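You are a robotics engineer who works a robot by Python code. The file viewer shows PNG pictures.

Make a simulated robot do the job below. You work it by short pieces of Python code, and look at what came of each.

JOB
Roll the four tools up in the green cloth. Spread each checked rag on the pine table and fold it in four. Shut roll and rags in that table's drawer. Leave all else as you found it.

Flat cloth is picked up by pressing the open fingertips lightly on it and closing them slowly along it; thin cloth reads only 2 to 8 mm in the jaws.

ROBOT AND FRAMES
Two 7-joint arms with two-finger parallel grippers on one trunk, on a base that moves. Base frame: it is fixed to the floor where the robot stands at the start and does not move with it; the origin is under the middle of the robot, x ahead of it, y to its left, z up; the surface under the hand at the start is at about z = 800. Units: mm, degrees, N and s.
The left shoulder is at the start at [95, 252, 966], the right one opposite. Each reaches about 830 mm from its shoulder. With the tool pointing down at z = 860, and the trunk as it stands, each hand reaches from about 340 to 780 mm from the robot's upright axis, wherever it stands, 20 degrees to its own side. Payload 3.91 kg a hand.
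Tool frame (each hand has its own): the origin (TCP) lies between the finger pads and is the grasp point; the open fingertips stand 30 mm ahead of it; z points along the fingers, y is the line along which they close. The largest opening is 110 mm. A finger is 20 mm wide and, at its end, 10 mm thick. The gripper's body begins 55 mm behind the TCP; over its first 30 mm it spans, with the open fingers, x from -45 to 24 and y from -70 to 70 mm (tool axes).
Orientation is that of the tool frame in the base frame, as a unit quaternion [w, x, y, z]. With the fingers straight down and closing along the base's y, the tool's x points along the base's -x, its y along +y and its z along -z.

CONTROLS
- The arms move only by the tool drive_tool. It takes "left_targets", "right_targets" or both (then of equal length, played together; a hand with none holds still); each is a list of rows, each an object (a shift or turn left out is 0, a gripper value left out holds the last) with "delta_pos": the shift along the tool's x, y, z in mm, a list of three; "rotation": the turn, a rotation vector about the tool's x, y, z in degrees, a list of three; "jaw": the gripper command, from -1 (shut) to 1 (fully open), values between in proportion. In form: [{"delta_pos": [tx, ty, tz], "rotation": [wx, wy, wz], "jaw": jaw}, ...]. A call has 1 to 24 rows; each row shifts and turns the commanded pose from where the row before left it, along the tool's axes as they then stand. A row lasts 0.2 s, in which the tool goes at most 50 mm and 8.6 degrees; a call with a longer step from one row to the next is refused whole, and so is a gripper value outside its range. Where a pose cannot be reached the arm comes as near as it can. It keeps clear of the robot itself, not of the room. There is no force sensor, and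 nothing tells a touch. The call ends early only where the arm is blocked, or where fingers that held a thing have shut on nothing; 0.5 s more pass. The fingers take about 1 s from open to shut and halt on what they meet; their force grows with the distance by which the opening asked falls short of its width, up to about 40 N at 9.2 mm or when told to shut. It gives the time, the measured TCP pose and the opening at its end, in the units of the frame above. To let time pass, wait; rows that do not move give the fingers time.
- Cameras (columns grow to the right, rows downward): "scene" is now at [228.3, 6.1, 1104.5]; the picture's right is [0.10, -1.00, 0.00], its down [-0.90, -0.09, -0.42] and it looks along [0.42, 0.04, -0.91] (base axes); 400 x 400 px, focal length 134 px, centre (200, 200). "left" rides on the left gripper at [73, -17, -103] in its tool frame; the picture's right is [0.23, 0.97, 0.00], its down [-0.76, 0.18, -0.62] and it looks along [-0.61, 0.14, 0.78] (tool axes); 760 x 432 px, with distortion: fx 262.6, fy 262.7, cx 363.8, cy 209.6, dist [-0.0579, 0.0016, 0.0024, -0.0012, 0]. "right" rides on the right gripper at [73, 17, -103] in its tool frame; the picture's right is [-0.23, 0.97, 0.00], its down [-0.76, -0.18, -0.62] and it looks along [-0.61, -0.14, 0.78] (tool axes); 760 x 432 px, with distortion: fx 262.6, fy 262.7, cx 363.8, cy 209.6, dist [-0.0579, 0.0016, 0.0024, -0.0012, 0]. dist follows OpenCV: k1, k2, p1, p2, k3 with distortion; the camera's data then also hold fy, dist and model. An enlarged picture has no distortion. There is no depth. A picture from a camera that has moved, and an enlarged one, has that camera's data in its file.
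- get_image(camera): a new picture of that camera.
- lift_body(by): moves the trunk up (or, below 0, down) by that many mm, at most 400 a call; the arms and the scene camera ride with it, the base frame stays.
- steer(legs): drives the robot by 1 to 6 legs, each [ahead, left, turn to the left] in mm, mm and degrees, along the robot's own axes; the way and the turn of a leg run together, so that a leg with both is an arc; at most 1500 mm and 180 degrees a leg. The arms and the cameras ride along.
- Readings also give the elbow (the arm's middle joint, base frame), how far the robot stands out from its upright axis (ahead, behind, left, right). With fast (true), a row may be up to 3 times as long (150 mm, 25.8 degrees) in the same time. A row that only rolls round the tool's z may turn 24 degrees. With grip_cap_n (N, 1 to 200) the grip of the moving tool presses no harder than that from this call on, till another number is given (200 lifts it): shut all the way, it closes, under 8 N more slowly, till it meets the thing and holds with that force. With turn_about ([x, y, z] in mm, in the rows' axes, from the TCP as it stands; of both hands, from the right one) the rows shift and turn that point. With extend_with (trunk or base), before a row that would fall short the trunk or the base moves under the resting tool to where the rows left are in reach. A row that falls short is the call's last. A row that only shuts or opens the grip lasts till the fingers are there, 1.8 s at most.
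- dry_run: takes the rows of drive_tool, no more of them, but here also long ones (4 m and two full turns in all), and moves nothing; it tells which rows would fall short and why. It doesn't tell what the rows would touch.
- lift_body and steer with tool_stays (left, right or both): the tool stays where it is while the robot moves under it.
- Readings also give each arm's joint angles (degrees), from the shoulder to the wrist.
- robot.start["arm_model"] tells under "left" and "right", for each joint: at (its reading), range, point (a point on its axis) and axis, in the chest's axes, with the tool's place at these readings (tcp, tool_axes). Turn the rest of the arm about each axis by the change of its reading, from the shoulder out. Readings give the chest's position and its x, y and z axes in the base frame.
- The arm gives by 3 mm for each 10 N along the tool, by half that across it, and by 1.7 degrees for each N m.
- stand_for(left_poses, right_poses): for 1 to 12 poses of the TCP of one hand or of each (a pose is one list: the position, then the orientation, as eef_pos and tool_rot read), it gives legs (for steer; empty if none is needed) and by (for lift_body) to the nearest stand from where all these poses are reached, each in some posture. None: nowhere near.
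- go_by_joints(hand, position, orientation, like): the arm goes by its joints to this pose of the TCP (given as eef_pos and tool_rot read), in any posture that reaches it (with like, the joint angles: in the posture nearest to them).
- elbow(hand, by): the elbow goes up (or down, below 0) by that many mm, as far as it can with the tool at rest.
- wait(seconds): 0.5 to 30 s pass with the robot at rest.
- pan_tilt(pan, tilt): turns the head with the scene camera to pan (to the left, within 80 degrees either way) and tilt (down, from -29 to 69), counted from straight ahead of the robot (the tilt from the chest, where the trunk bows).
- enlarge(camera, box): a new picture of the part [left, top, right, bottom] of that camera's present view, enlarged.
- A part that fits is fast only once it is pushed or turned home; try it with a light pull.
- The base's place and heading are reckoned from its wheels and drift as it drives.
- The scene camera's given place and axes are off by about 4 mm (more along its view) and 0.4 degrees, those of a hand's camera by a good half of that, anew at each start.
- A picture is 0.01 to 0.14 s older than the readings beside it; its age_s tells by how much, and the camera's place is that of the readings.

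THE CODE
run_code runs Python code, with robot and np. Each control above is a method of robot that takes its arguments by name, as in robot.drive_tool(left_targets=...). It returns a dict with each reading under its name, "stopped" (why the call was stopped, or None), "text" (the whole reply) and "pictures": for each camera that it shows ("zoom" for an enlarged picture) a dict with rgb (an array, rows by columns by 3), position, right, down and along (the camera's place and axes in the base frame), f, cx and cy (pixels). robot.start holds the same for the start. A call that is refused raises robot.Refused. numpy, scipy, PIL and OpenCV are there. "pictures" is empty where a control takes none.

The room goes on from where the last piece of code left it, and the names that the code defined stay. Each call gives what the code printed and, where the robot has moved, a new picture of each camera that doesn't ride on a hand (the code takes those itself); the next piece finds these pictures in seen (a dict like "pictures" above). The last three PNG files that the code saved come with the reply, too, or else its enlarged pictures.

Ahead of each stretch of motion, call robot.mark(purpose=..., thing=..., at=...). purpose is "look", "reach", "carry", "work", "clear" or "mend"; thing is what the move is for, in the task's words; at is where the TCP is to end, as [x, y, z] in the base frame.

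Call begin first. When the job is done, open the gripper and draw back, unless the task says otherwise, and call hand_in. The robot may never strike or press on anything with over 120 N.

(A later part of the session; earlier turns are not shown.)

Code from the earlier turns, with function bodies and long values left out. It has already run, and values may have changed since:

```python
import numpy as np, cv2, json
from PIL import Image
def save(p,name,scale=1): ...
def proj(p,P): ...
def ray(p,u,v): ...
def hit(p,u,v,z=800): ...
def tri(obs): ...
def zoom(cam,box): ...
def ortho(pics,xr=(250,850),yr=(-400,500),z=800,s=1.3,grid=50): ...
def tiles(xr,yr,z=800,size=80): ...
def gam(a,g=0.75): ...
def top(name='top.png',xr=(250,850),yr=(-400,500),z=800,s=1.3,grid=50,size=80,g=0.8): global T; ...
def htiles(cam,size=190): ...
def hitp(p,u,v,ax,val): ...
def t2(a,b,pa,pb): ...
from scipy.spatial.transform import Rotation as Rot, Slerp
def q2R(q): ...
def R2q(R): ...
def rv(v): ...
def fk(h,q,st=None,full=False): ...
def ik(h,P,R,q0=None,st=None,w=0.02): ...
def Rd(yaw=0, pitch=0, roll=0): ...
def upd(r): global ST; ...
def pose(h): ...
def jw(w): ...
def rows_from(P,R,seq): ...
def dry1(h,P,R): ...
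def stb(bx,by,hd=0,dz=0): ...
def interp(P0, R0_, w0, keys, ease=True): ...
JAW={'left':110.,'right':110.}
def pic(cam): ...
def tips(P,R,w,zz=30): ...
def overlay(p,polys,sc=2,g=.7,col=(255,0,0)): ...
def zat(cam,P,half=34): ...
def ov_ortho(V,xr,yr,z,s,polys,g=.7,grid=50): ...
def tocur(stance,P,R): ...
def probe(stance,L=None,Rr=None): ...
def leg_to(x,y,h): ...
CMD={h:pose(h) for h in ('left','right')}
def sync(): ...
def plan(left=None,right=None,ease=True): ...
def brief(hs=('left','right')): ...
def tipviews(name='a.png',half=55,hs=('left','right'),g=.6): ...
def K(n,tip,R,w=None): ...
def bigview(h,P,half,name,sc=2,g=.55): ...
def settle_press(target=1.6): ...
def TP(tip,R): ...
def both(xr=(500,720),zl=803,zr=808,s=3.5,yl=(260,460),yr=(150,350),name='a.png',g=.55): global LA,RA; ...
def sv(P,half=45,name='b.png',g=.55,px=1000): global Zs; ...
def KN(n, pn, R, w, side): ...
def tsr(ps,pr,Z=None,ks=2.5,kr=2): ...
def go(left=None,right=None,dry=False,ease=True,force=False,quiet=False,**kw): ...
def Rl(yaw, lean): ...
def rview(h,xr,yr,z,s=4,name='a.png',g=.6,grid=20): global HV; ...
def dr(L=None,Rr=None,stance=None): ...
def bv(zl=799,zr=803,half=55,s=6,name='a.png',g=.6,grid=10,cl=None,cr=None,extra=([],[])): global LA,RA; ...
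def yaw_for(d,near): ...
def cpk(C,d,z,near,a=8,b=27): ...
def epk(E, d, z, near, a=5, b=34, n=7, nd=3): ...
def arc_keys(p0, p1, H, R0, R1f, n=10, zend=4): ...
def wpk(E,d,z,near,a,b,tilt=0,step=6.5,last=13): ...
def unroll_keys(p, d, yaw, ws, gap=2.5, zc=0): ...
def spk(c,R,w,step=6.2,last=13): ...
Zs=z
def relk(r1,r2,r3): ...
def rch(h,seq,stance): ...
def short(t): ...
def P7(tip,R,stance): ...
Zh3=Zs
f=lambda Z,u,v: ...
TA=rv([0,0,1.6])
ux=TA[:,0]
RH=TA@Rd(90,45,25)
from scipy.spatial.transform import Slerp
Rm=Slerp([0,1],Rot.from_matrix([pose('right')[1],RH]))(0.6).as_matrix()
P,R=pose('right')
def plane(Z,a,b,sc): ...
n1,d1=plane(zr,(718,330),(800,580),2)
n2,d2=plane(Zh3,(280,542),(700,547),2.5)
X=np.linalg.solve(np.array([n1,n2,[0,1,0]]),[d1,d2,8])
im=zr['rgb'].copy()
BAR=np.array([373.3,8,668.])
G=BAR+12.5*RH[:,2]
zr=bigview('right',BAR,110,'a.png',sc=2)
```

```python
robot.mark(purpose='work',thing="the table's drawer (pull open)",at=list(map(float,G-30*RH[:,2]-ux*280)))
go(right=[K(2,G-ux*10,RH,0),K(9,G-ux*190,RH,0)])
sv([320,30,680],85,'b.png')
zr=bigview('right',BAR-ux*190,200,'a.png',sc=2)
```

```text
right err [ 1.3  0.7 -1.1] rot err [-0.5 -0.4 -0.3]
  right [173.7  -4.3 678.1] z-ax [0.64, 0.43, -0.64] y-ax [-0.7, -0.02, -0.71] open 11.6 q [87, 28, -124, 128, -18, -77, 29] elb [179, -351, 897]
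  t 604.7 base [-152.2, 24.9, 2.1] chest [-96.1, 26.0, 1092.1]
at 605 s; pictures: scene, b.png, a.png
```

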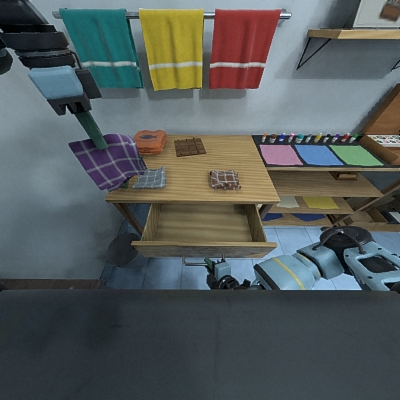

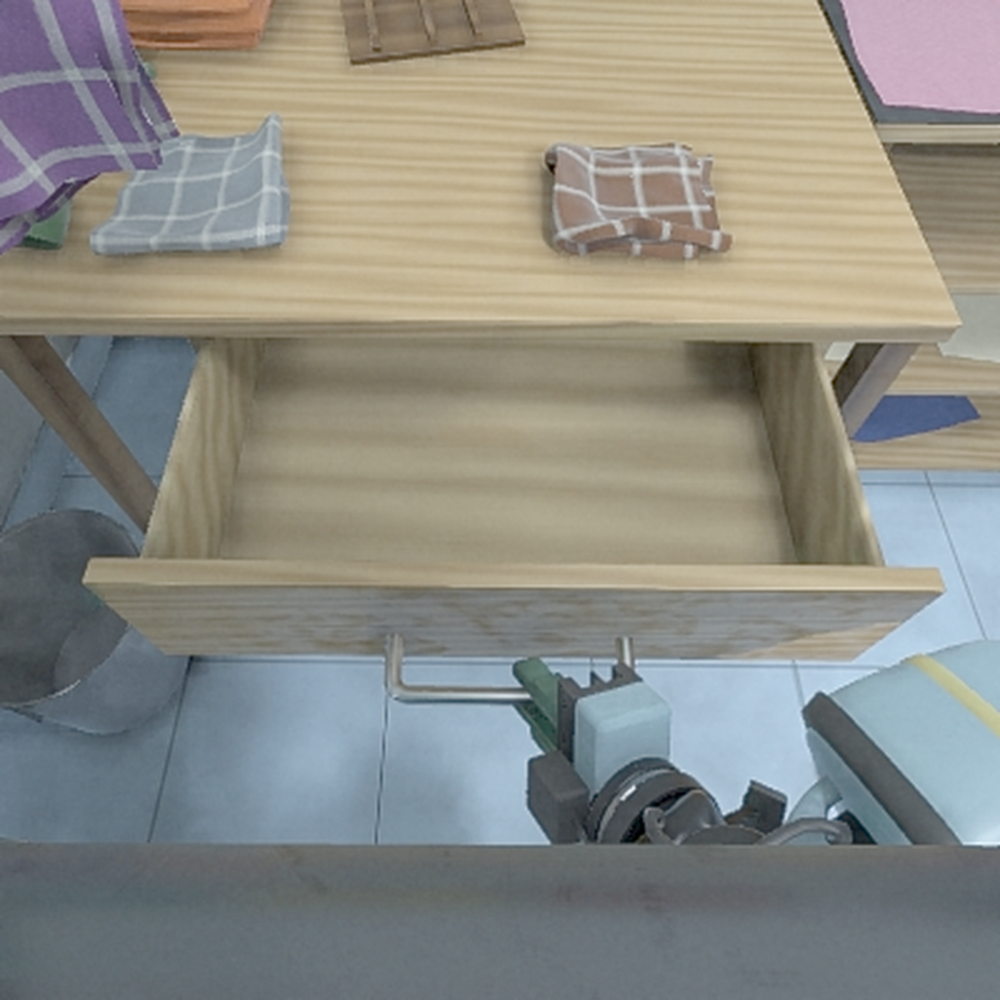

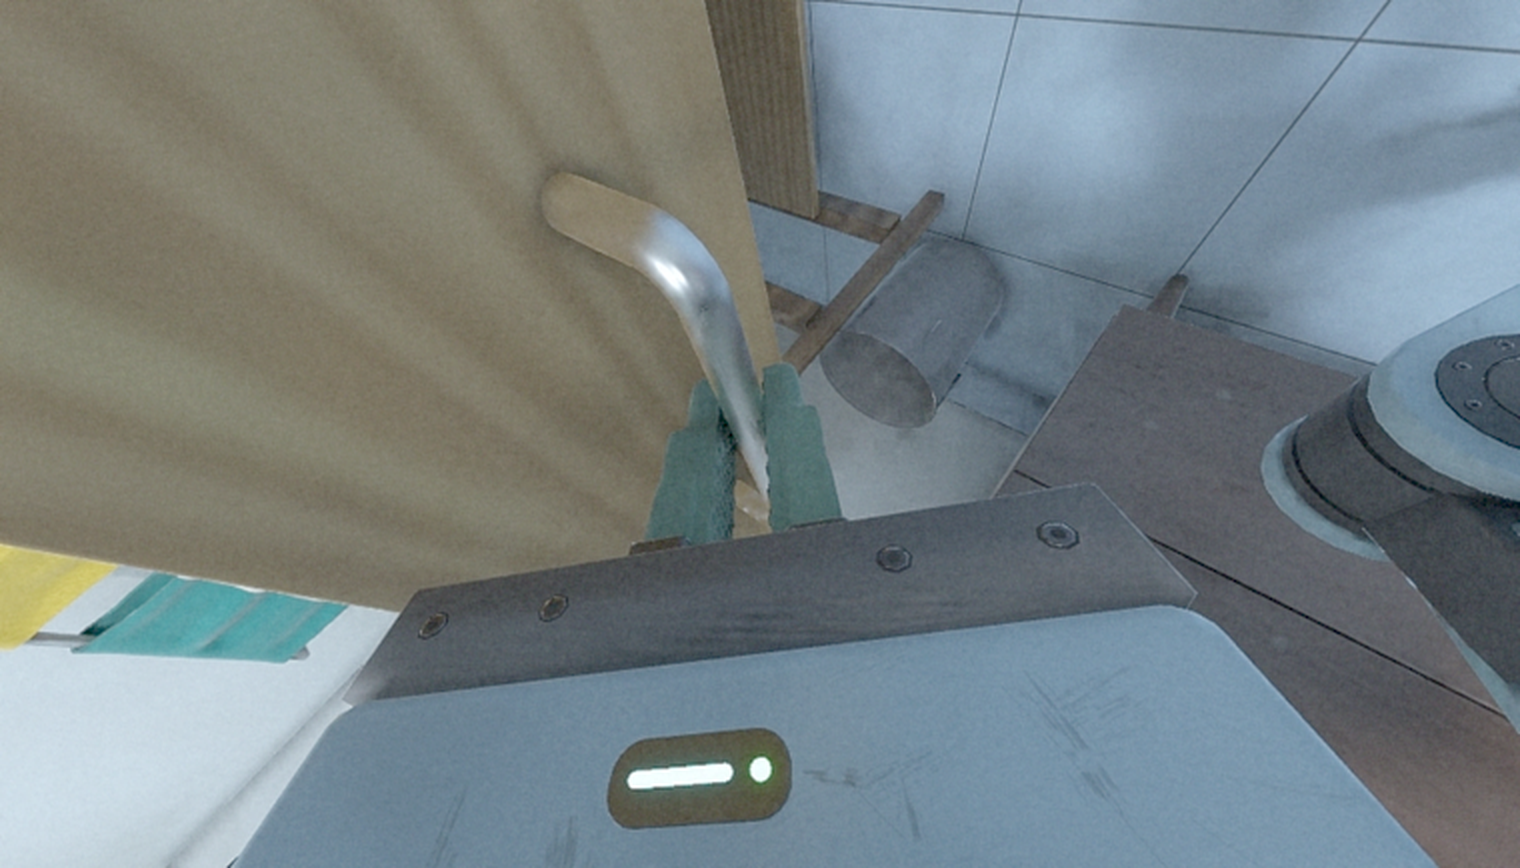

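```python
Zd=Zs
for nm,uv,zs in [('front top L',(90,559),(772,)),('front top R',(937,568),(772,)),('front top outer',(500,588),(772,)),('wallL near',(146,555),(772,755,740)),('wallL far',(206,342),(772,755,740)),('wallR near',(882,563),(772,755,740)),('wallR far',(814,345),(772,755,740)),('floorL near',(222,555),(620,630,640)),('floorL far',(263,342),(620,630,640)),('floorR near',(798,561),(620,630,640)),('floorR far',(748,345),(620,630,640))]:
    print(nm,[np.round(hit(Zd,uv[0]/2.5,uv[1]/2.5,z)).tolist() for z in zs])
go(right=[K(4,G-ux*245,RH,0),K(4,G-ux*280,RH,0)])
sv([290,30,680],95,'b.png'); Zd2=Zs
```

```text
front top L [[228.0, 282.0, 772.0]]
front top R [[243.0, -233.0, 772.0]]
front top outer [[220.0, 31.0, 772.0]]
wallL near [[232.0, 249.0, 772.0], [238.0, 257.0, 755.0], [244.0, 264.0, 740.0]]
wallL far [[394.0, 254.0, 772.0], [406.0, 262.0, 755.0], [417.0, 269.0, 740.0]]
wallR near [[245.0, -201.0, 772.0], [252.0, -209.0, 755.0], [258.0, -217.0, 740.0]]
wallR far [[409.0, -195.0, 772.0], [422.0, -203.0, 755.0], [433.0, -210.0, 740.0]]
floorL near [[291.0, 257.0, 620.0], [287.0, 254.0, 630.0], [284.0, 250.0, 640.0]]
floorL far [[505.0, 270.0, 620.0], [498.0, 266.0, 630.0], [491.0, 263.0, 640.0]]
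floorR near [[305.0, -209.0, 620.0], [301.0, -205.0, 630.0], [297.0, -201.0, 640.0]]
floorR far [[520.0, -203.0, 620.0], [513.0, -200.0, 630.0], [505.0, -196.0, 640.0]]
  right err [ 1.2  0.8 -1.4] rot err [-0.6 -0.3 -0.2]
  right [ 83.6  -6.7 677.8] z-ax [0.63, 0.43, -0.64] y-ax [-0.7, -0.02, -0.71] open 11.6 q [74, 26, -126, 132, -29, -89, 25] elb [133, -343, 844]
  t 606.6 base [-152.2, 24.9, 2.1] chest [-96.0, 26.1, 1092.5]
at 607 s; pictures: scene, b.png
```

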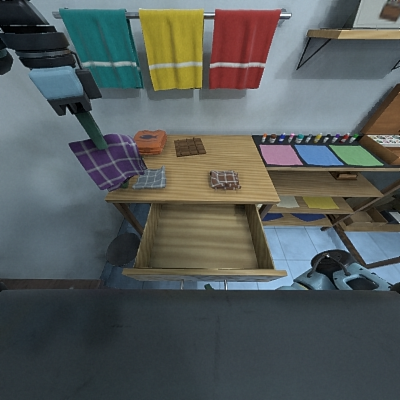

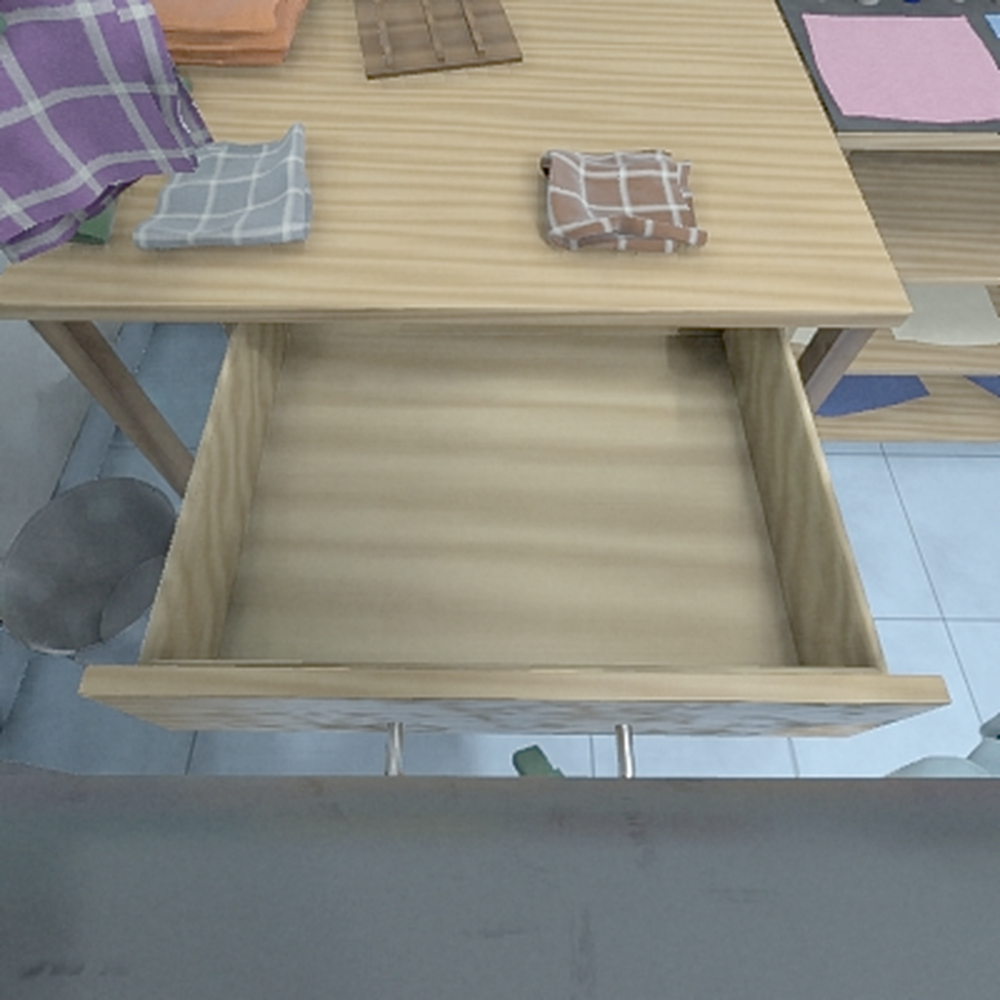

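```python
G1=G-ux*280; JAW['right']=11.6
back=TA@np.array([-0.707,0,0.707])
R1=Slerp([0,1],Rot.from_matrix([RH,Rd(2)]))([0.12,0.45,0.8]).as_matrix()
relR=[K(1,G1,RH,27),K(3,G1+back*24,RH,29),K(4,G1+back*26+[-2,-25,95],R1[0],32),K(5,[180,-130,850],R1[1],40),K(4,[330,-200,885],R1[2],44),K(4,[430,-200,890],Rd(2),46)]
go(right=relR,dry=True)
```

```text
stretched 1.15 rows 25
DRY: 25 rows right hand would fall short: row 7, 8, 9, 10, 11, 12, 13, 14, 15, 16, 17 (row 7: the arm would meet the robot's body; short by 24.0 mm and 3.0 degrees; another posture of the arm reaches the last pose; with extend_with the robot looks for a place from which the rows are in reach)
at 607 s; pictures: scene
```

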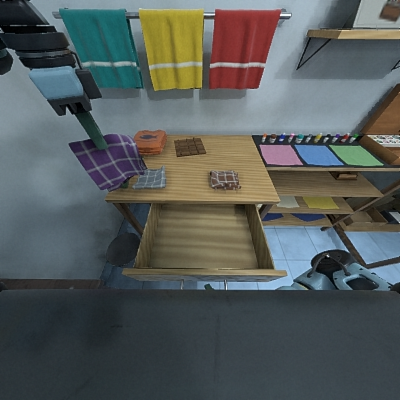

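```python
def cloud(h,w):
    pts=[]
    for s_ in (-1,1):
        for z in np.linspace(30,-55,10):
            th=10 if z>8 else 17
            for x in (-10,10):
                for y in (w/2,w/2+th): pts.append((x,s_*y,z))
    for z,x0,x1 in ((-55,-45,24),(-70,-45,24),(-85,-45,30),(-110,-45,35),(-140,-45,35)):
        for x in np.linspace(x0,x1,4):
            for y in np.linspace(-70,70,8): pts.append((x,y,z))
    cy=17 if h=='right' else -17
    for dx in (-25,0,28):
        for dy in (-28,0,28):
            for dz in (-35,-10,15): pts.append((73+dx,cy+dy,-103+dz))
    for z in (-160,-200,-240,-280):
        for a in np.linspace(0,2*np.pi,12,endpoint=False): pts.append((52*np.cos(a),52*np.sin(a),z))
    return np.array(pts)
def boxes(D=280):
    # table frame: origin (410,30) = shut drawer front, x into the table
    return dict(front=((-D,-D+25),(-262,257),(612,773)),wl=((-D,380-D),(231,241),(615,760)),wr=((-D,380-D),(-242,-232),(615,760)),top=((-11,560),(-318,420),(775,800)),legR=((15,50),(-300,-265),(0,775)))
def clear(h,P,R,w,D=280,skip=()):
    X=(cloud(h,w)@R.T+P-np.array([410,30,0]))@TA
    out={}
    for k,b in boxes(D).items():
        if k in skip: continue
        b=np.array(b,float); d=np.maximum(b[:,0]-X,X-b[:,1]); dd=np.where((d>0).any(1),np.linalg.norm(np.maximum(d,0),axis=1),d.max(1))
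        out[k]=float(dd.min())
    return out
def pathclear(h,keys,D=280,skip=()):
    seq=interp(*CMD[h],JAW[h],keys,True); res=[min(clear(h,p,r_,max(w,3),D,skip).items(),key=lambda kv:kv[1]) for p,r_,w in seq]
    return [(k[:2],round(v)) for k,v in res]
def dtest(h,keys):
    a,_=plan(**{h:keys}); rows=a[h+'_targets']
    if len(rows)>24:
        seq=interp(*CMD[h],JAW[h],keys,True); idx=np.unique(np.linspace(0,len(seq)-1,24).round().astype(int)); rows=rows_from(*CMD[h],[(seq[i][0],seq[i][1],None) for i in idx])
    t=robot.dry_run(**{h+'_targets':rows})['text']
    return 'OK' if 'every row is in reach' in t else short(t)
print(clear('right',*pose('right'),12))
B=G1+back*22
for nm,w1,r1,w2,r2 in [('a',[88,-80,690],(90,35,25),[110,-190,790],(75,15,20)),
                       ('b',[92,-70,700],(90,30,30),[105,-150,790],(80,15,25)),
                       ('c',[92,-60,705],(90,30,15),[100,-170,790],(70,15,5)),
                       ('d',[92,-90,690],(90,35,10),[100,-230,780],(70,15,0)),
                       ('e',[95,-50,710],(90,30,40),[105,-100,795],(90,15,45))]:
    ks=[K(1,G1,RH,27),K(2,B,RH,28),K(4,w1,TA@Rd(*r1),28),K(4,w2,TA@Rd(*r2),28),K(5,[270,-220,860],Rd(40,5,5),36),K(6,[430,-200,890],Rd(2),46)]
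    print(nm,dtest('right',ks)); print('   ',pathclear('right',ks))
```

```text
{'front': 13.694602313854944, 'wl': 237.805156017037, 'wr': 101.0557705412582, 'top': 296.10545911960673, 'legR': 375.06725519084847}
a ('6, 7, 8, 9, 10, 11, 12, 13, 14, 15, 16, 17, 18, 19, 20', 'joint 4 at its end (1 is at the shoulder)', '3.0', '0.0')
    [('fr', 10), ('fr', 17), ('fr', 25), ('fr', 25), ('fr', 25), ('fr', 24), ('fr', 23), ('fr', 21), ('fr', 18), ('fr', 11), ('fr', 18), ('fr', 33), ('fr', 46), ('fr', 63), ('wr', 89), ('wr', 99), ('to', 105), ('to', 88), ('to', 82), ('to', 85), ('to', 88), ('to', 90)]
b ('6, 7, 8, 9, 10, 11, 12, 13, 14, 15, 16, 17, 18, 19, 20, 21, 22', 'joint 4 at its end (1 is at the shoulder)', '15.0', '2.0')
    [('fr', 10), ('fr', 17), ('fr', 25), ('fr', 24), ('fr', 22), ('fr', 20), ('fr', 17), ('fr', 16), ('fr', 14), ('fr', 11), ('fr', 18), ('fr', 32), ('fr', 46), ('fr', 62), ('wr', 89), ('wr', 99), ('to', 105), ('to', 88), ('to', 82), ('to', 85), ('to', 88), ('to', 90)]
c ('6, 7, 8, 9, 10, 11, 12, 13, 14, 15, 16', 'joint 4 at its end (1 is at the shoulder)', '11.0', '2.0')
    [('fr', 10), ('fr', 17), ('fr', 25), ('fr', 24), ('fr', 22), ('fr', 20), ('fr', 18), ('fr', 18), ('fr', 16), ('fr', 15), ('fr', 26), ('fr', 36), ('fr', 47), ('fr', 62), ('wr', 88), ('wr', 99), ('to', 104), ('to', 87), ('to', 82), ('to', 85), ('to', 88), ('to', 90)]
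d ('7, 8, 9, 10, 11, 12, 13, 14, 15, 16, 17, 18, 19, 20, 21, 22', 'joint 4 at its end (1 is at the shoulder)', '30.0', '5.0')
    [('fr', 10), ('fr', 17), ('fr', 25), ('fr', 25), ('fr', 23), ('fr', 22), ('fr', 21), ('fr', 20), ('fr', 19), ('fr', 16), ('fr', 18), ('fr', 30), ('fr', 42), ('fr', 59), ('wr', 87), ('wr', 99), ('to', 104), ('to', 87), ('to', 82), ('to', 85), ('to', 88), ('to', 90)]
e ('6, 7, 8, 9, 10, 11, 12, 13, 14, 15, 16, 17, 18, 19, 20, 21, 22', 'joint 4 at its end (1 is at the shoulder)', '8.0', '2.0')
    [('fr', 10), ('fr', 17), ('fr', 25), ('fr', 24), ('fr', 20), ('fr', 15), ('fr', 13), ('fr', 11), ('fr', 9), ('fr', 8), ('fr', 22), ('fr', 33), ('fr', 45), ('fr', 62), ('wr', 89), ('wr', 99), ('to', 105), ('to', 88), ('to', 82), ('to', 85), ('to', 88), ('to', 90)]
at 607 s; pictures: scene
```

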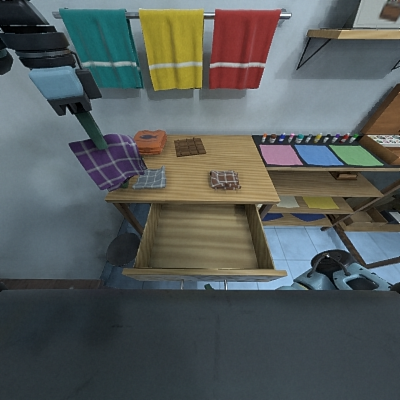

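```python
robot.mark(purpose='clear',thing="the table's drawer handle",at=[70,-8,810])
go(right=[K(1,G1,RH,27),K(3,B,RH,28)])
r=upd(robot.lift_body(by=115,tool_stays='left')); sync()
print(r['stopped']); print(r['text'][-330:]); brief()
print(clear('right',*pose('right'),28))
sv([290,30,680],90,'b.png'); Zd3=Zs
```

```text
right err [ 0.   0.3 -0.6] rot err [-0.2 -0.2 -0.2]
  right [ 66.9  -7.7 694.2] z-ax [0.63, 0.44, -0.64] y-ax [-0.7, -0.02, -0.71] open 26.9 q [70, 27, -124, 136, -32, -92, 21] elb [114, -349, 832]
  t 608.0 base [-152.2, 24.9, 2.1] chest [-96.3, 25.9, 1092.3]
None
67.5, -9.1]
right_elbow: [-73.2, -398.0, 920.1]
trunk travel left (down, up): [-461.0, 54.0]
robot x, y, heading: [-152.2, 24.9, 2.1]
stands out: [550.0, 280.0, 530.0, 490.0]
chest position: [-129.8, 24.9, 1211.2]
chest axes: [[0.9458, 0.0351, -0.3229], [-0.0371, 0.9993, 0.0], [0.3227, 0.012, 0.9464]]
head pan, tilt: [0.1, 51.9]
  left [ 326.9  263.3 1103.4] z-ax [0.0, 0.0, -1.0] y-ax [0.85, 0.53, 0.0] open 4.1 q [114, 44, -82, 100, 96, -101, -2] elb [132, 495, 1233]
  right [ 66.7  -7.1 808.2] z-ax [0.63, 0.44, -0.64] y-ax [-0.71, -0.02, -0.71] open 26.9 q [23, 36, -83, 133, -33, -68, -9] elb [-73, -398, 920]
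  t 610.5 base [-152.2, 24.9, 2.1] chest [-129.8, 24.9, 1211.2]
{'front': 39.061324532700375, 'wl': 243.4461403781832, 'wr': 139.1942350523238, 'top': 294.0234696726203, 'legR': 398.844444944971}
at 611 s; pictures: scene, b.png
```

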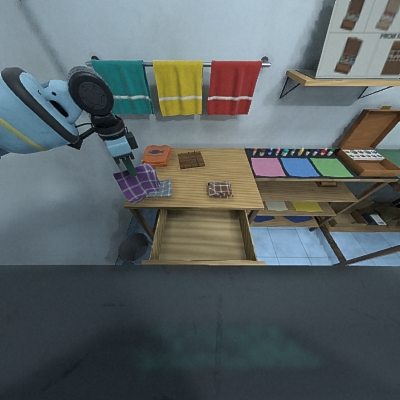

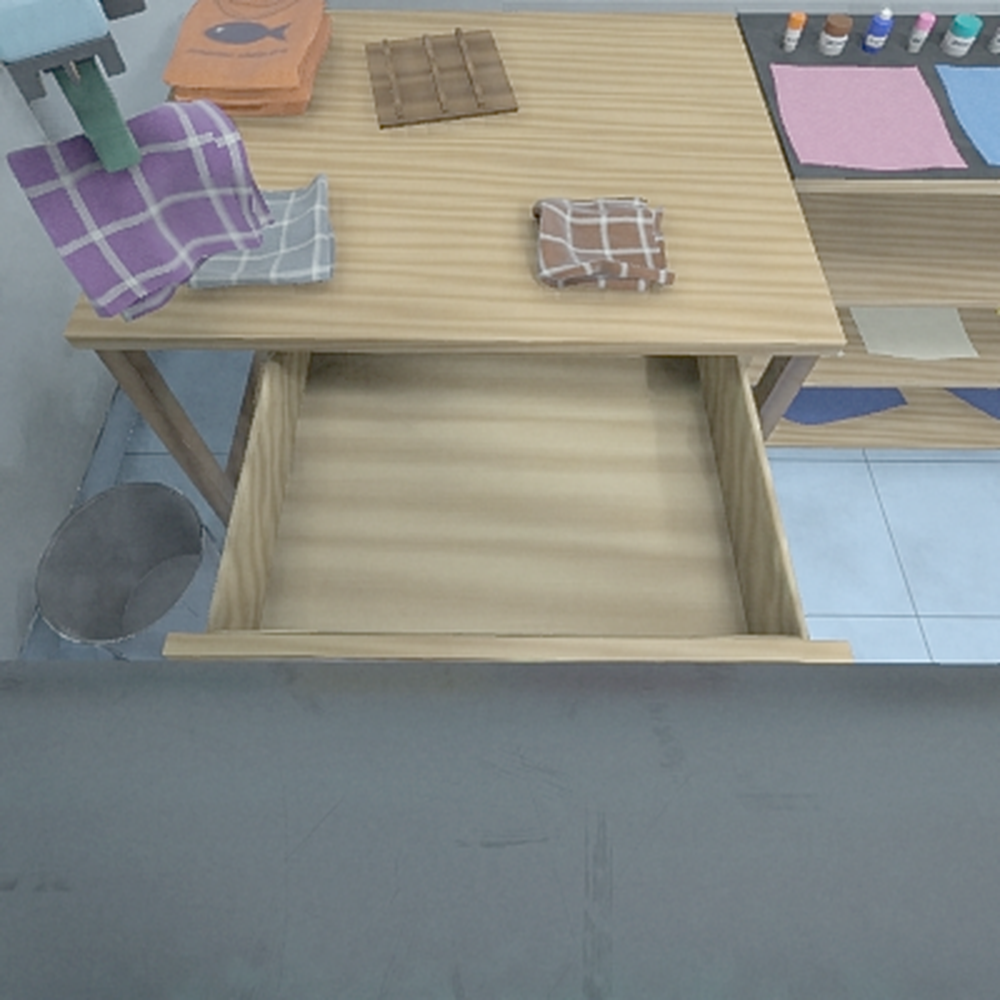

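```python
for ks in ([K(3,[108,0,808],RH,28),K(5,[220,-50,835],TA@Rd(70,33,20),32),K(5,[340,-150,870],Rd(38,16,10),40),K(5,[440,-235,890],Rd(2),46)],):
    print(dtest('right',ks)); print('   ',pathclear('right',ks))
kr=ks
for nm,h,seq in [('roll','left',[((540,409,900),Rd(1)),((540,409,798),Rd(1))]),('roll p5','left',[((540,409,900),Rd(1,6)),((540,409,798),Rd(1,6))]),
                     ('grey','left',[((460,275,900),Rd(-90)),((460,275,800),Rd(-90))]),
                     ('brown','right',[((300,-100,850),Rd(40,15,10)),((521,-20,900),Rd(0)),((521,-20,800),Rd(0))]),
                     ('drL','left',[((330,150,880),Rd(0)),((330,230,780),Rd(0)),((330,145,640),Rd(0,0,25))]),
                     ('drL2','left',[((220,100,880),Rd(-90)),((220,100,630),Rd(-90))])]:
        print('  ',nm,short(rch(h,seq,None)))
```

```text
OK
    [('fr', 39), ('fr', 40), ('fr', 37), ('fr', 32), ('fr', 27), ('fr', 33), ('fr', 43), ('fr', 61), ('fr', 82), ('fr', 106), ('to', 106), ('to', 92), ('to', 84), ('to', 80), ('to', 79), ('to', 84), ('to', 88), ('to', 90)]
   roll ('1, 2', 'the arm is stretched', '43.0', '8.0')
   roll p5 ('1, 2', 'the arm is stretched', '17.0', '3.0')
   grey OK
   brown ('2, 3', 'the arm is stretched', '16.0', '3.0')
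   drL OK
   drL2 OK
at 611 s; pictures: scene
```

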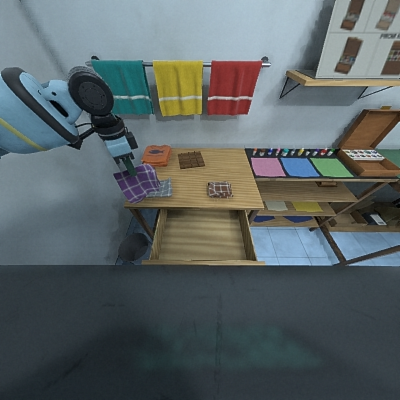

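```python
robot.mark(purpose='carry',thing='folded purple rag (into the drawer)',at=[315,70,935])
kr=[K(3,[108,0,808],RH,28),K(5,[220,-55,850],TA@Rd(70,33,20),32),K(5,[335,-160,940],Rd(38,16,10),40),K(5,[420,-245,1000],Rd(2),46)]
kl=[K(4,[327,263,1073],pose('left')[1],0),K(14,[315,70,1020],Rd(2),0)]
print(pathclear('right',kr))
go(right=kr,left=kl,quiet=True)
r=upd(robot.lift_body(by=-115)); sync()
print(r['stopped']); brief()
sv([300,30,720],90,'b.png'); Zd4=Zs
pl=pic('left'); Image.fromarray(gam(pl['rgb'],.6)).resize((1520,864),Image.LANCZOS).save('a.png')
```

```text
[('fr', 39), ('fr', 39), ('fr', 37), ('fr', 33), ('fr', 31), ('fr', 39), ('fr', 52), ('fr', 73), ('fr', 99), ('fr', 129), ('to', 141), ('to', 144), ('to', 150), ('to', 159), ('to', 171), ('to', 184), ('to', 195), ('to', 200)]
  left err [0.3 0.2 1.6] rot err [-0.1 -0.   0.3]
  right err [-0.3 -1.2  1. ] rot err [-0.1 -0.1 -0.2]
None
  left [315.4  69.4 937.4] z-ax [-0.0, 0.0, -1.0] y-ax [-0.04, 1.0, 0.0] open 4.1 q [105, 13, -63, 100, 78, -115, 81] elb [231, 339, 1005]
  right [ 420.6 -245.6  916.6] z-ax [0.0, 0.0, -1.0] y-ax [-0.03, 1.0, -0.0] open 45.6 q [96, 40, -47, 91, 69, -115, 40] elb [190, -412, 985]
  t 616.9 base [-152.2, 25.0, 2.1] chest [-96.0, 25.9, 1091.5]
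at 618 s; pictures: scene, b.png, a.png
```

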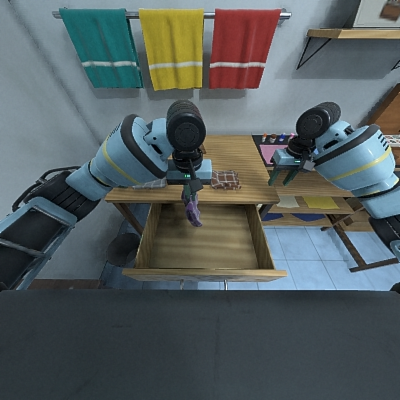

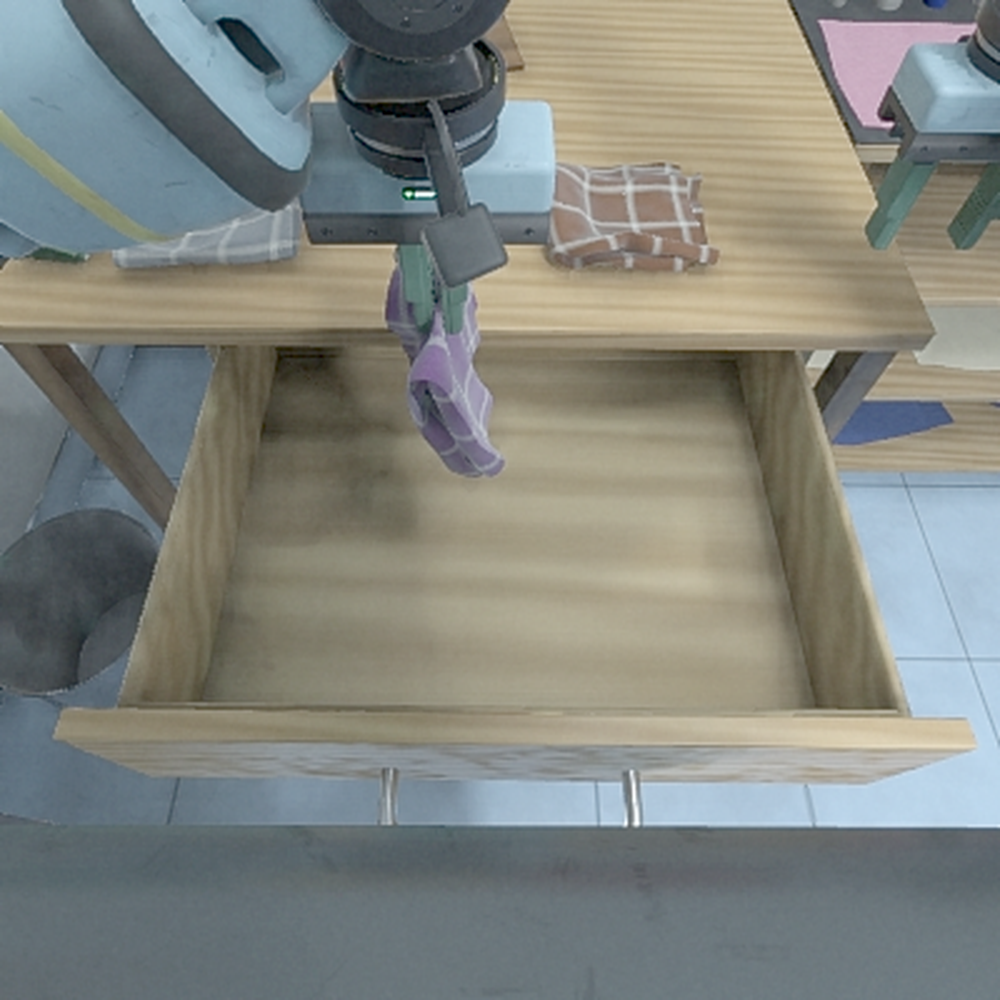

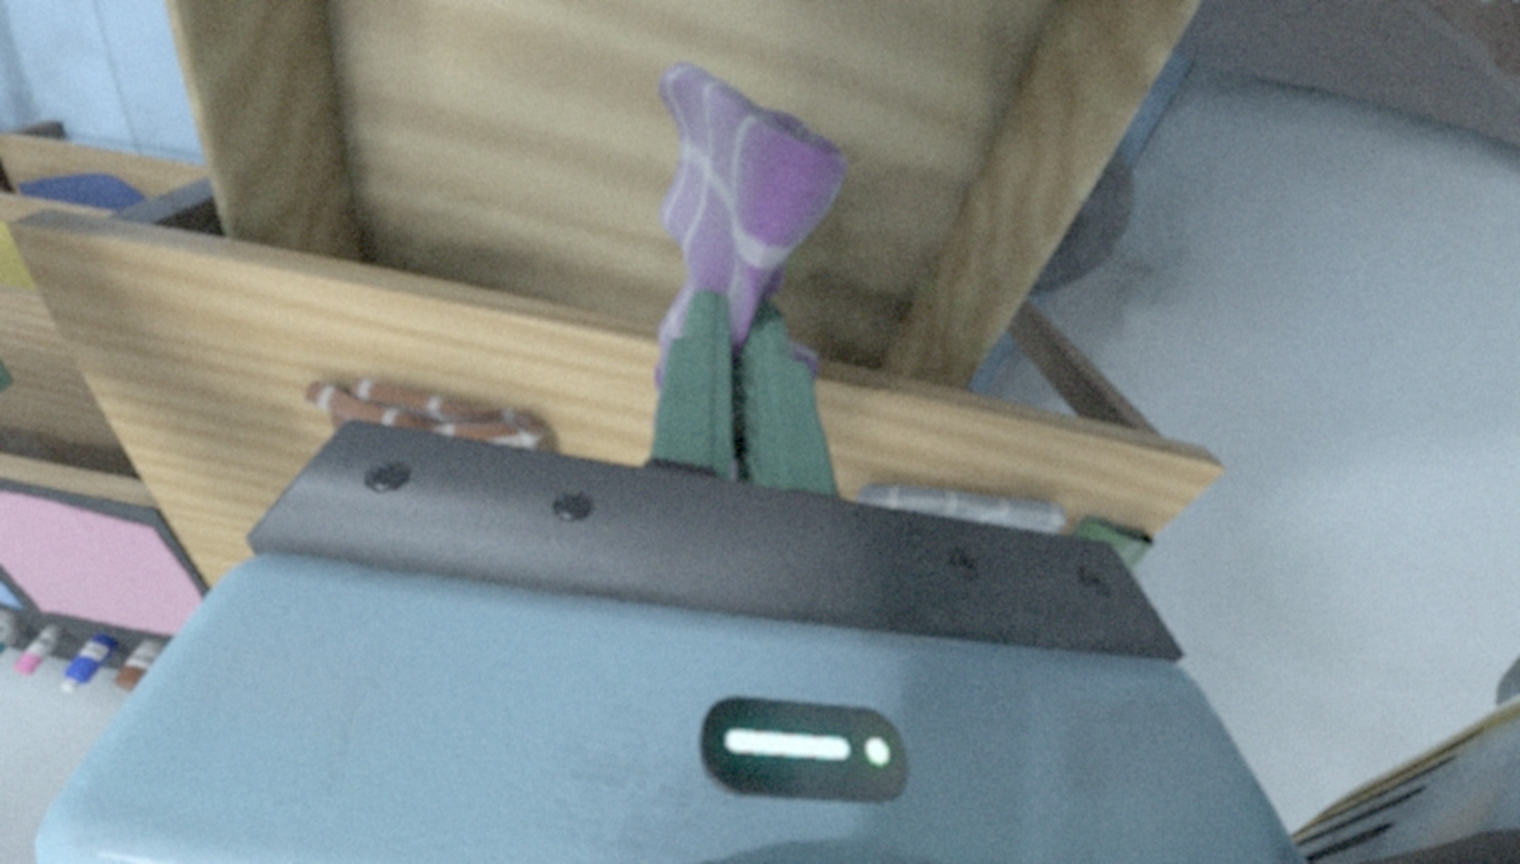

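```python
pr=pic('right'); Image.fromarray(gam(pr['rgb'],.6)).resize((1520,864),Image.LANCZOS).save('a.png')
sv([330,255,690],34,'b.png',g=.8); ZL=Zs
sv([330,-205,690],34,'c.png',g=.8); ZR=Zs
print(pr['position'],pl['position'],ZL['position'])
```

```text
[ 347.2 -231.6 1017.8] [ 243.6   49.1 1039.8] [  56.3   31.8 1242.8]
at 618 s; pictures: a.png, b.png, c.png
```

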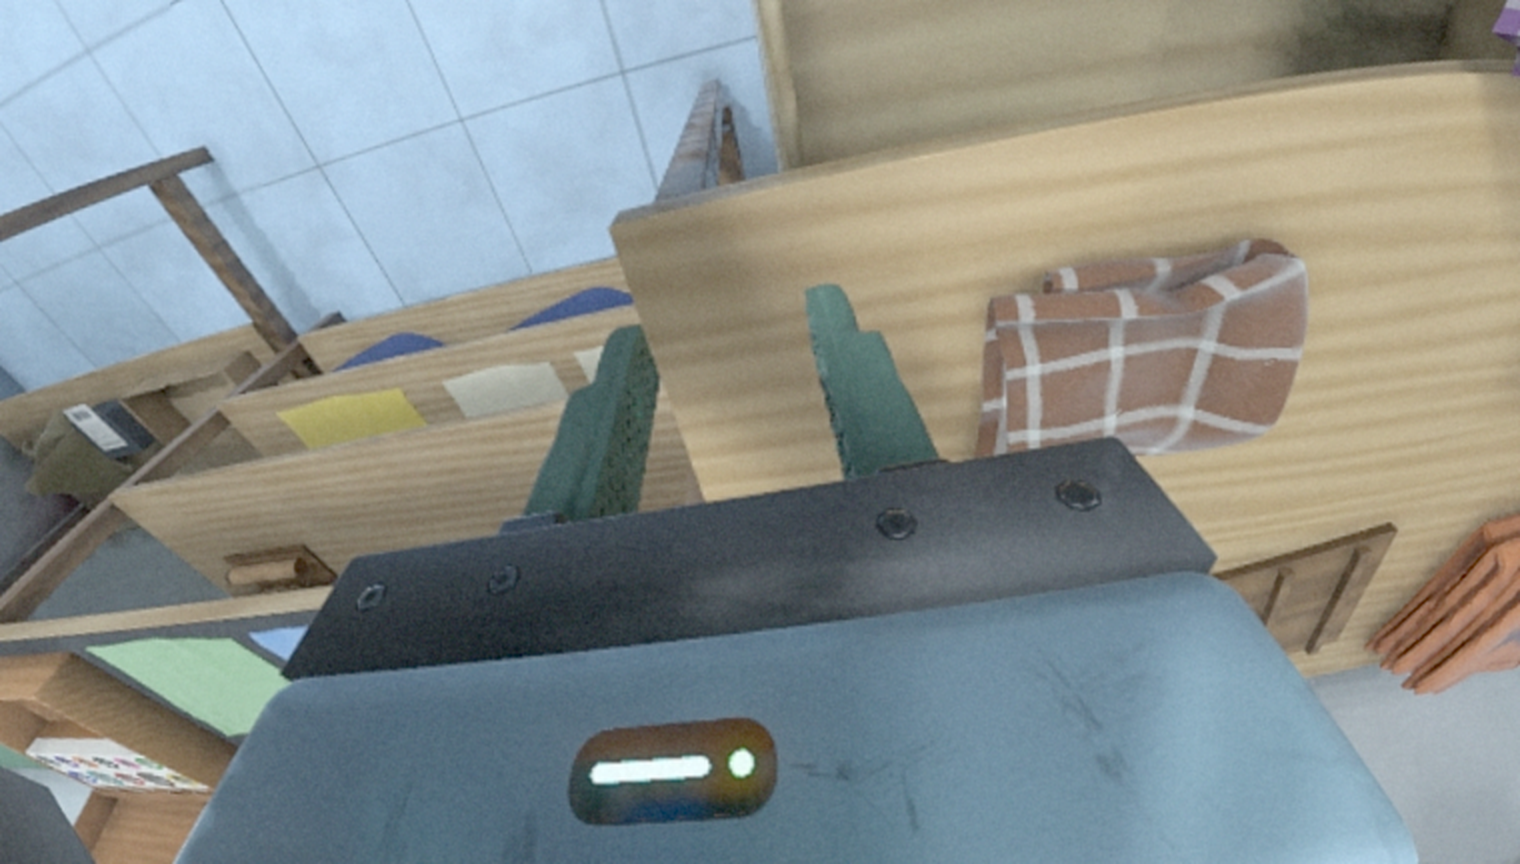

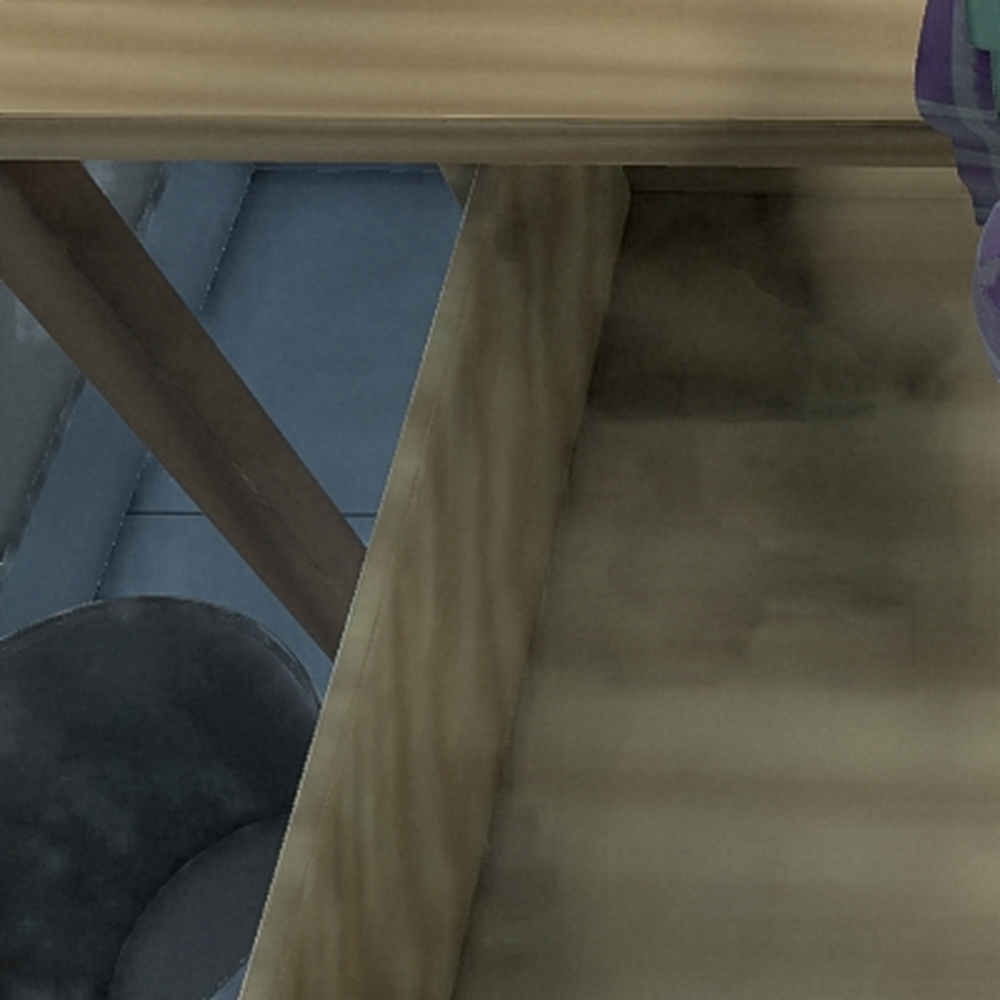

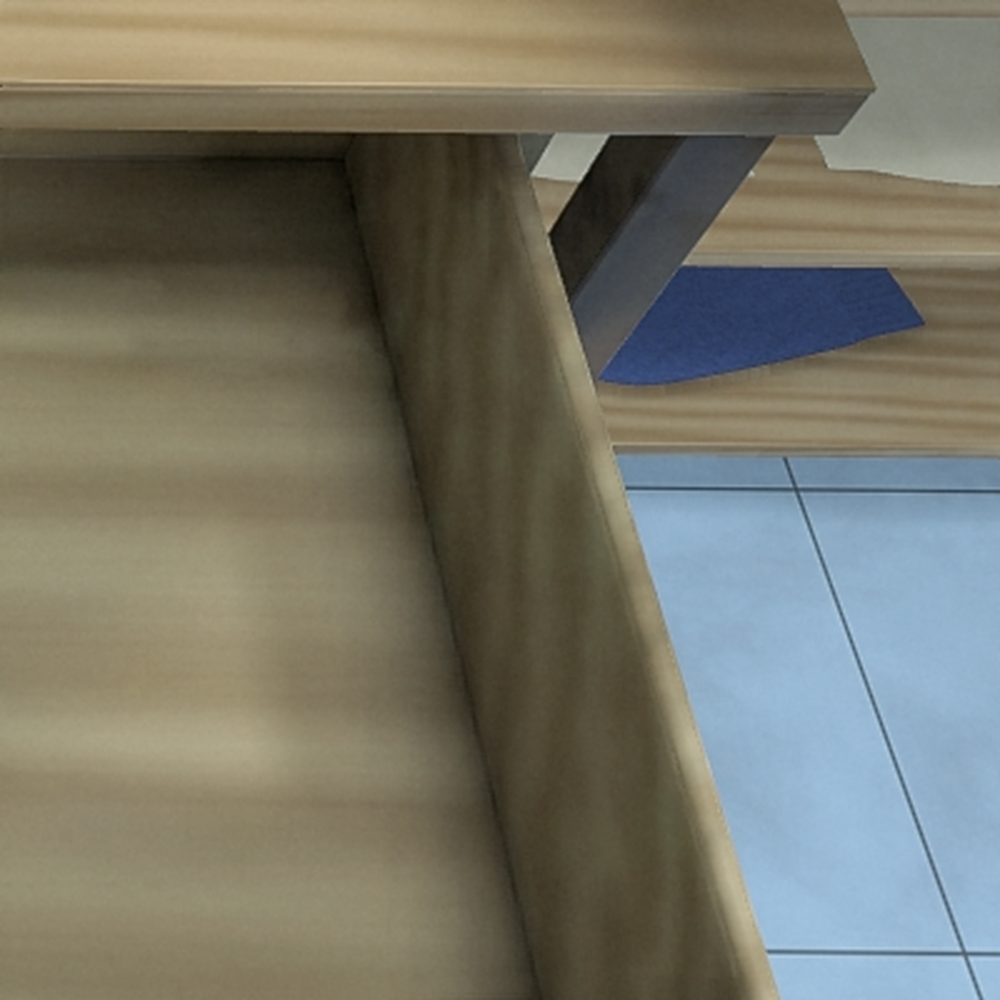

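```python
def line2(A,B_,x=400):
    (n1,d1),(n2,d2)=plane(*A),plane(*B_); return np.linalg.solve(np.array([n1,n2,[1,0,0]]),[d1,d2,x])
LJ=(ZL,(628,205),(453,995),2.5); RJ=(ZR,(347,165),(540,995),2.5)
print('left joint scene+right',line2(LJ,(pr,(1447,5),(1437,55),2),410))
print('left joint scene+left',line2(LJ,(pl,(1040,5),(885,365),2),380))
print('right joint scene+left',line2(RJ,(pl,(328,5),(362,255),2),380))
RT=(ZR,(530,175),(778,995),2.5); LT=(ZL,(478,170),(242,995),2.5)
print('right top outer scene+right',line2(RT,(pr,(757,0),(779,170),2),380))
RTi=(ZR,(520,200),(752,995),2.5)
print('right top inner scene+right',line2(RTi,(pr,(780,0),(800,160),2),380))
print('left top outer scene+left',line2(LT,(pl,(1197,0),(970,388),2),340))
for z in (615,625,635,645):
    print(z,'L',hit(ZL,540/2.5,600/2.5,z),'R',hit(ZR,443/2.5,580/2.5,z), 'Lh',hit(pl,960/2,190/2,z),'Rh',hit(pl,345/2,130/2,z),'Lr',hit(pr,1442/2,30/2,z))
print('table edge', [hit(pr,u/2,v/2,800) for u,v in ((611,230),(1000,143),(1450,72))],[hit(pl,u/2,v/2,800) for u,v in ((10,226),(600,338),(1222,470))])
```

```text
left joint scene+right [410.  263.9 621.5]
left joint scene+left [380.  272.7 593.7]
right joint scene+left [ 380.  -210.9  610.5]
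right top outer scene+right [ 380.  -218.1  735.4]
right top inner scene+right [ 380.  -208.4  743.7]
left top outer scene+left [340.  271.  737.3]
615 L [331.5 263.6 615. ] R [ 341.6 -209.9  615. ] Lh [300.2 255.5 615. ] Rh [ 376.5 -207.   615. ] Lr [411.9 271.8 615. ]
625 L [327.1 259.9 625. ] R [ 337. -206.  625.] Lh [298.8 250.6 625. ] Rh [ 373.4 -201.   625. ] Lr [410.3 259.3 625. ]
635 L [322.7 256.2 635. ] R [ 332.5 -202.2  635. ] Lh [297.5 245.7 635. ] Rh [ 370.2 -195.   635. ] Lr [408.7 246.8 635. ]
645 L [318.3 252.5 645. ] R [ 327.9 -198.3  645. ] Lh [296.2 240.9 645. ] Rh [ 367.1 -188.9  645. ] Lr [407.  234.3 645. ]
table edge [array([ 409.9, -293.3,  800. ]), array([ 405. , -136.3,  800. ]), array([398.4,  51.9, 800. ])] [array([ 398.5, -280.3,  800. ]), array([392.3,  21.7, 800. ]), array([382.1, 435.7, 800. ])]
at 618 s; pictures: none, as the robot has not moved
```

```python
def boxes(D=280):
    return dict(front=((-D-6,-D+25),(-262,257),(612,773)),wl=((-D,380-D),(229,243),(615,748)),wr=((-D,380-D),(-246,-232),(615,748)),top=((-18,560),(-318,420),(775,800)),legR=((15,50),(-300,-265),(0,775)))
kp=[K(5,[308,-15,835],Rd(2),0),K(4,[313,-66,768],Rd(2,0,-2),0),K(2,[327,-64,747],Rd(2,0,-6),0),K(3,[330,-41,719],Rd(2,0,-13),0),K(3,[330,-7,690],Rd(2,0,-20),0),K(3,[330,32,661],Rd(2,0,-27),0),K(4,[329,70,637],Rd(2,0,-30),0)]
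print(dtest('left',kp)); print(pathclear('left',kp))
```

```text
OK
[('to', 122), ('to', 113), ('to', 101), ('to', 91), ('to', 83), ('to', 77), ('to', 75), ('to', 73), ('to', 63), ('to', 47), ('to', 33), ('to', 24), ('to', 20), ('to', 18), ('to', 18), ('to', 17), ('to', 17), ('to', 16), ('to', 15), ('to', 15), ('to', 14), ('to', 13), ('to', 8), ('to', 7)]
at 618 s; pictures: scene
```

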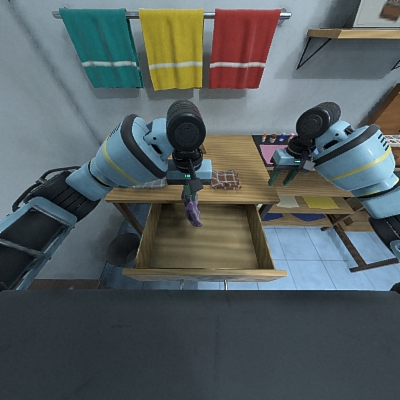

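```python
kp=[K(5,[308,-15,835],Rd(2),0),K(4,[313,-66,768],Rd(2,1,-2),0),K(2,[328,-64,747],Rd(2,2,-6),0),K(3,[332,-41,719],Rd(2,3,-13),0),K(3,[333,-7,690],Rd(2,4,-20),0),K(3,[333,32,661],Rd(2,4,-27),0),K(4,[332,70,638],Rd(2,4,-30),0)]
print(pathclear('left',kp))
robot.mark(purpose='carry',thing='folded purple rag (lay it in the drawer)',at=[330,85,664])
go(left=kp)
sv([330,30,635],34,'b.png',g=.7)
tipviews('a.png',140,('left',))
```

```text
[('to', 122), ('to', 113), ('to', 101), ('to', 91), ('to', 83), ('to', 77), ('to', 75), ('to', 73), ('to', 64), ('to', 49), ('to', 35), ('to', 26), ('to', 21), ('to', 21), ('to', 20), ('to', 20), ('to', 20), ('to', 20), ('to', 20), ('to', 20), ('to', 20), ('to', 21), ('to', 18), ('to', 16)]
  left err [ 1.  -0.5 -0.9] rot err [-0.1 -0.4  0. ]
  left [331.2  84.5 663. ] z-ax [0.07, -0.5, -0.86] y-ax [0.0, 0.86, -0.5] open 3.7 q [83, 30, -82, 92, 71, -52, 55] elb [149, 427, 899]
  t 623.0 base [-152.2, 24.9, 2.1] chest [-95.9, 25.9, 1092.0]
at 623 s; pictures: scene, b.png, a.png
```

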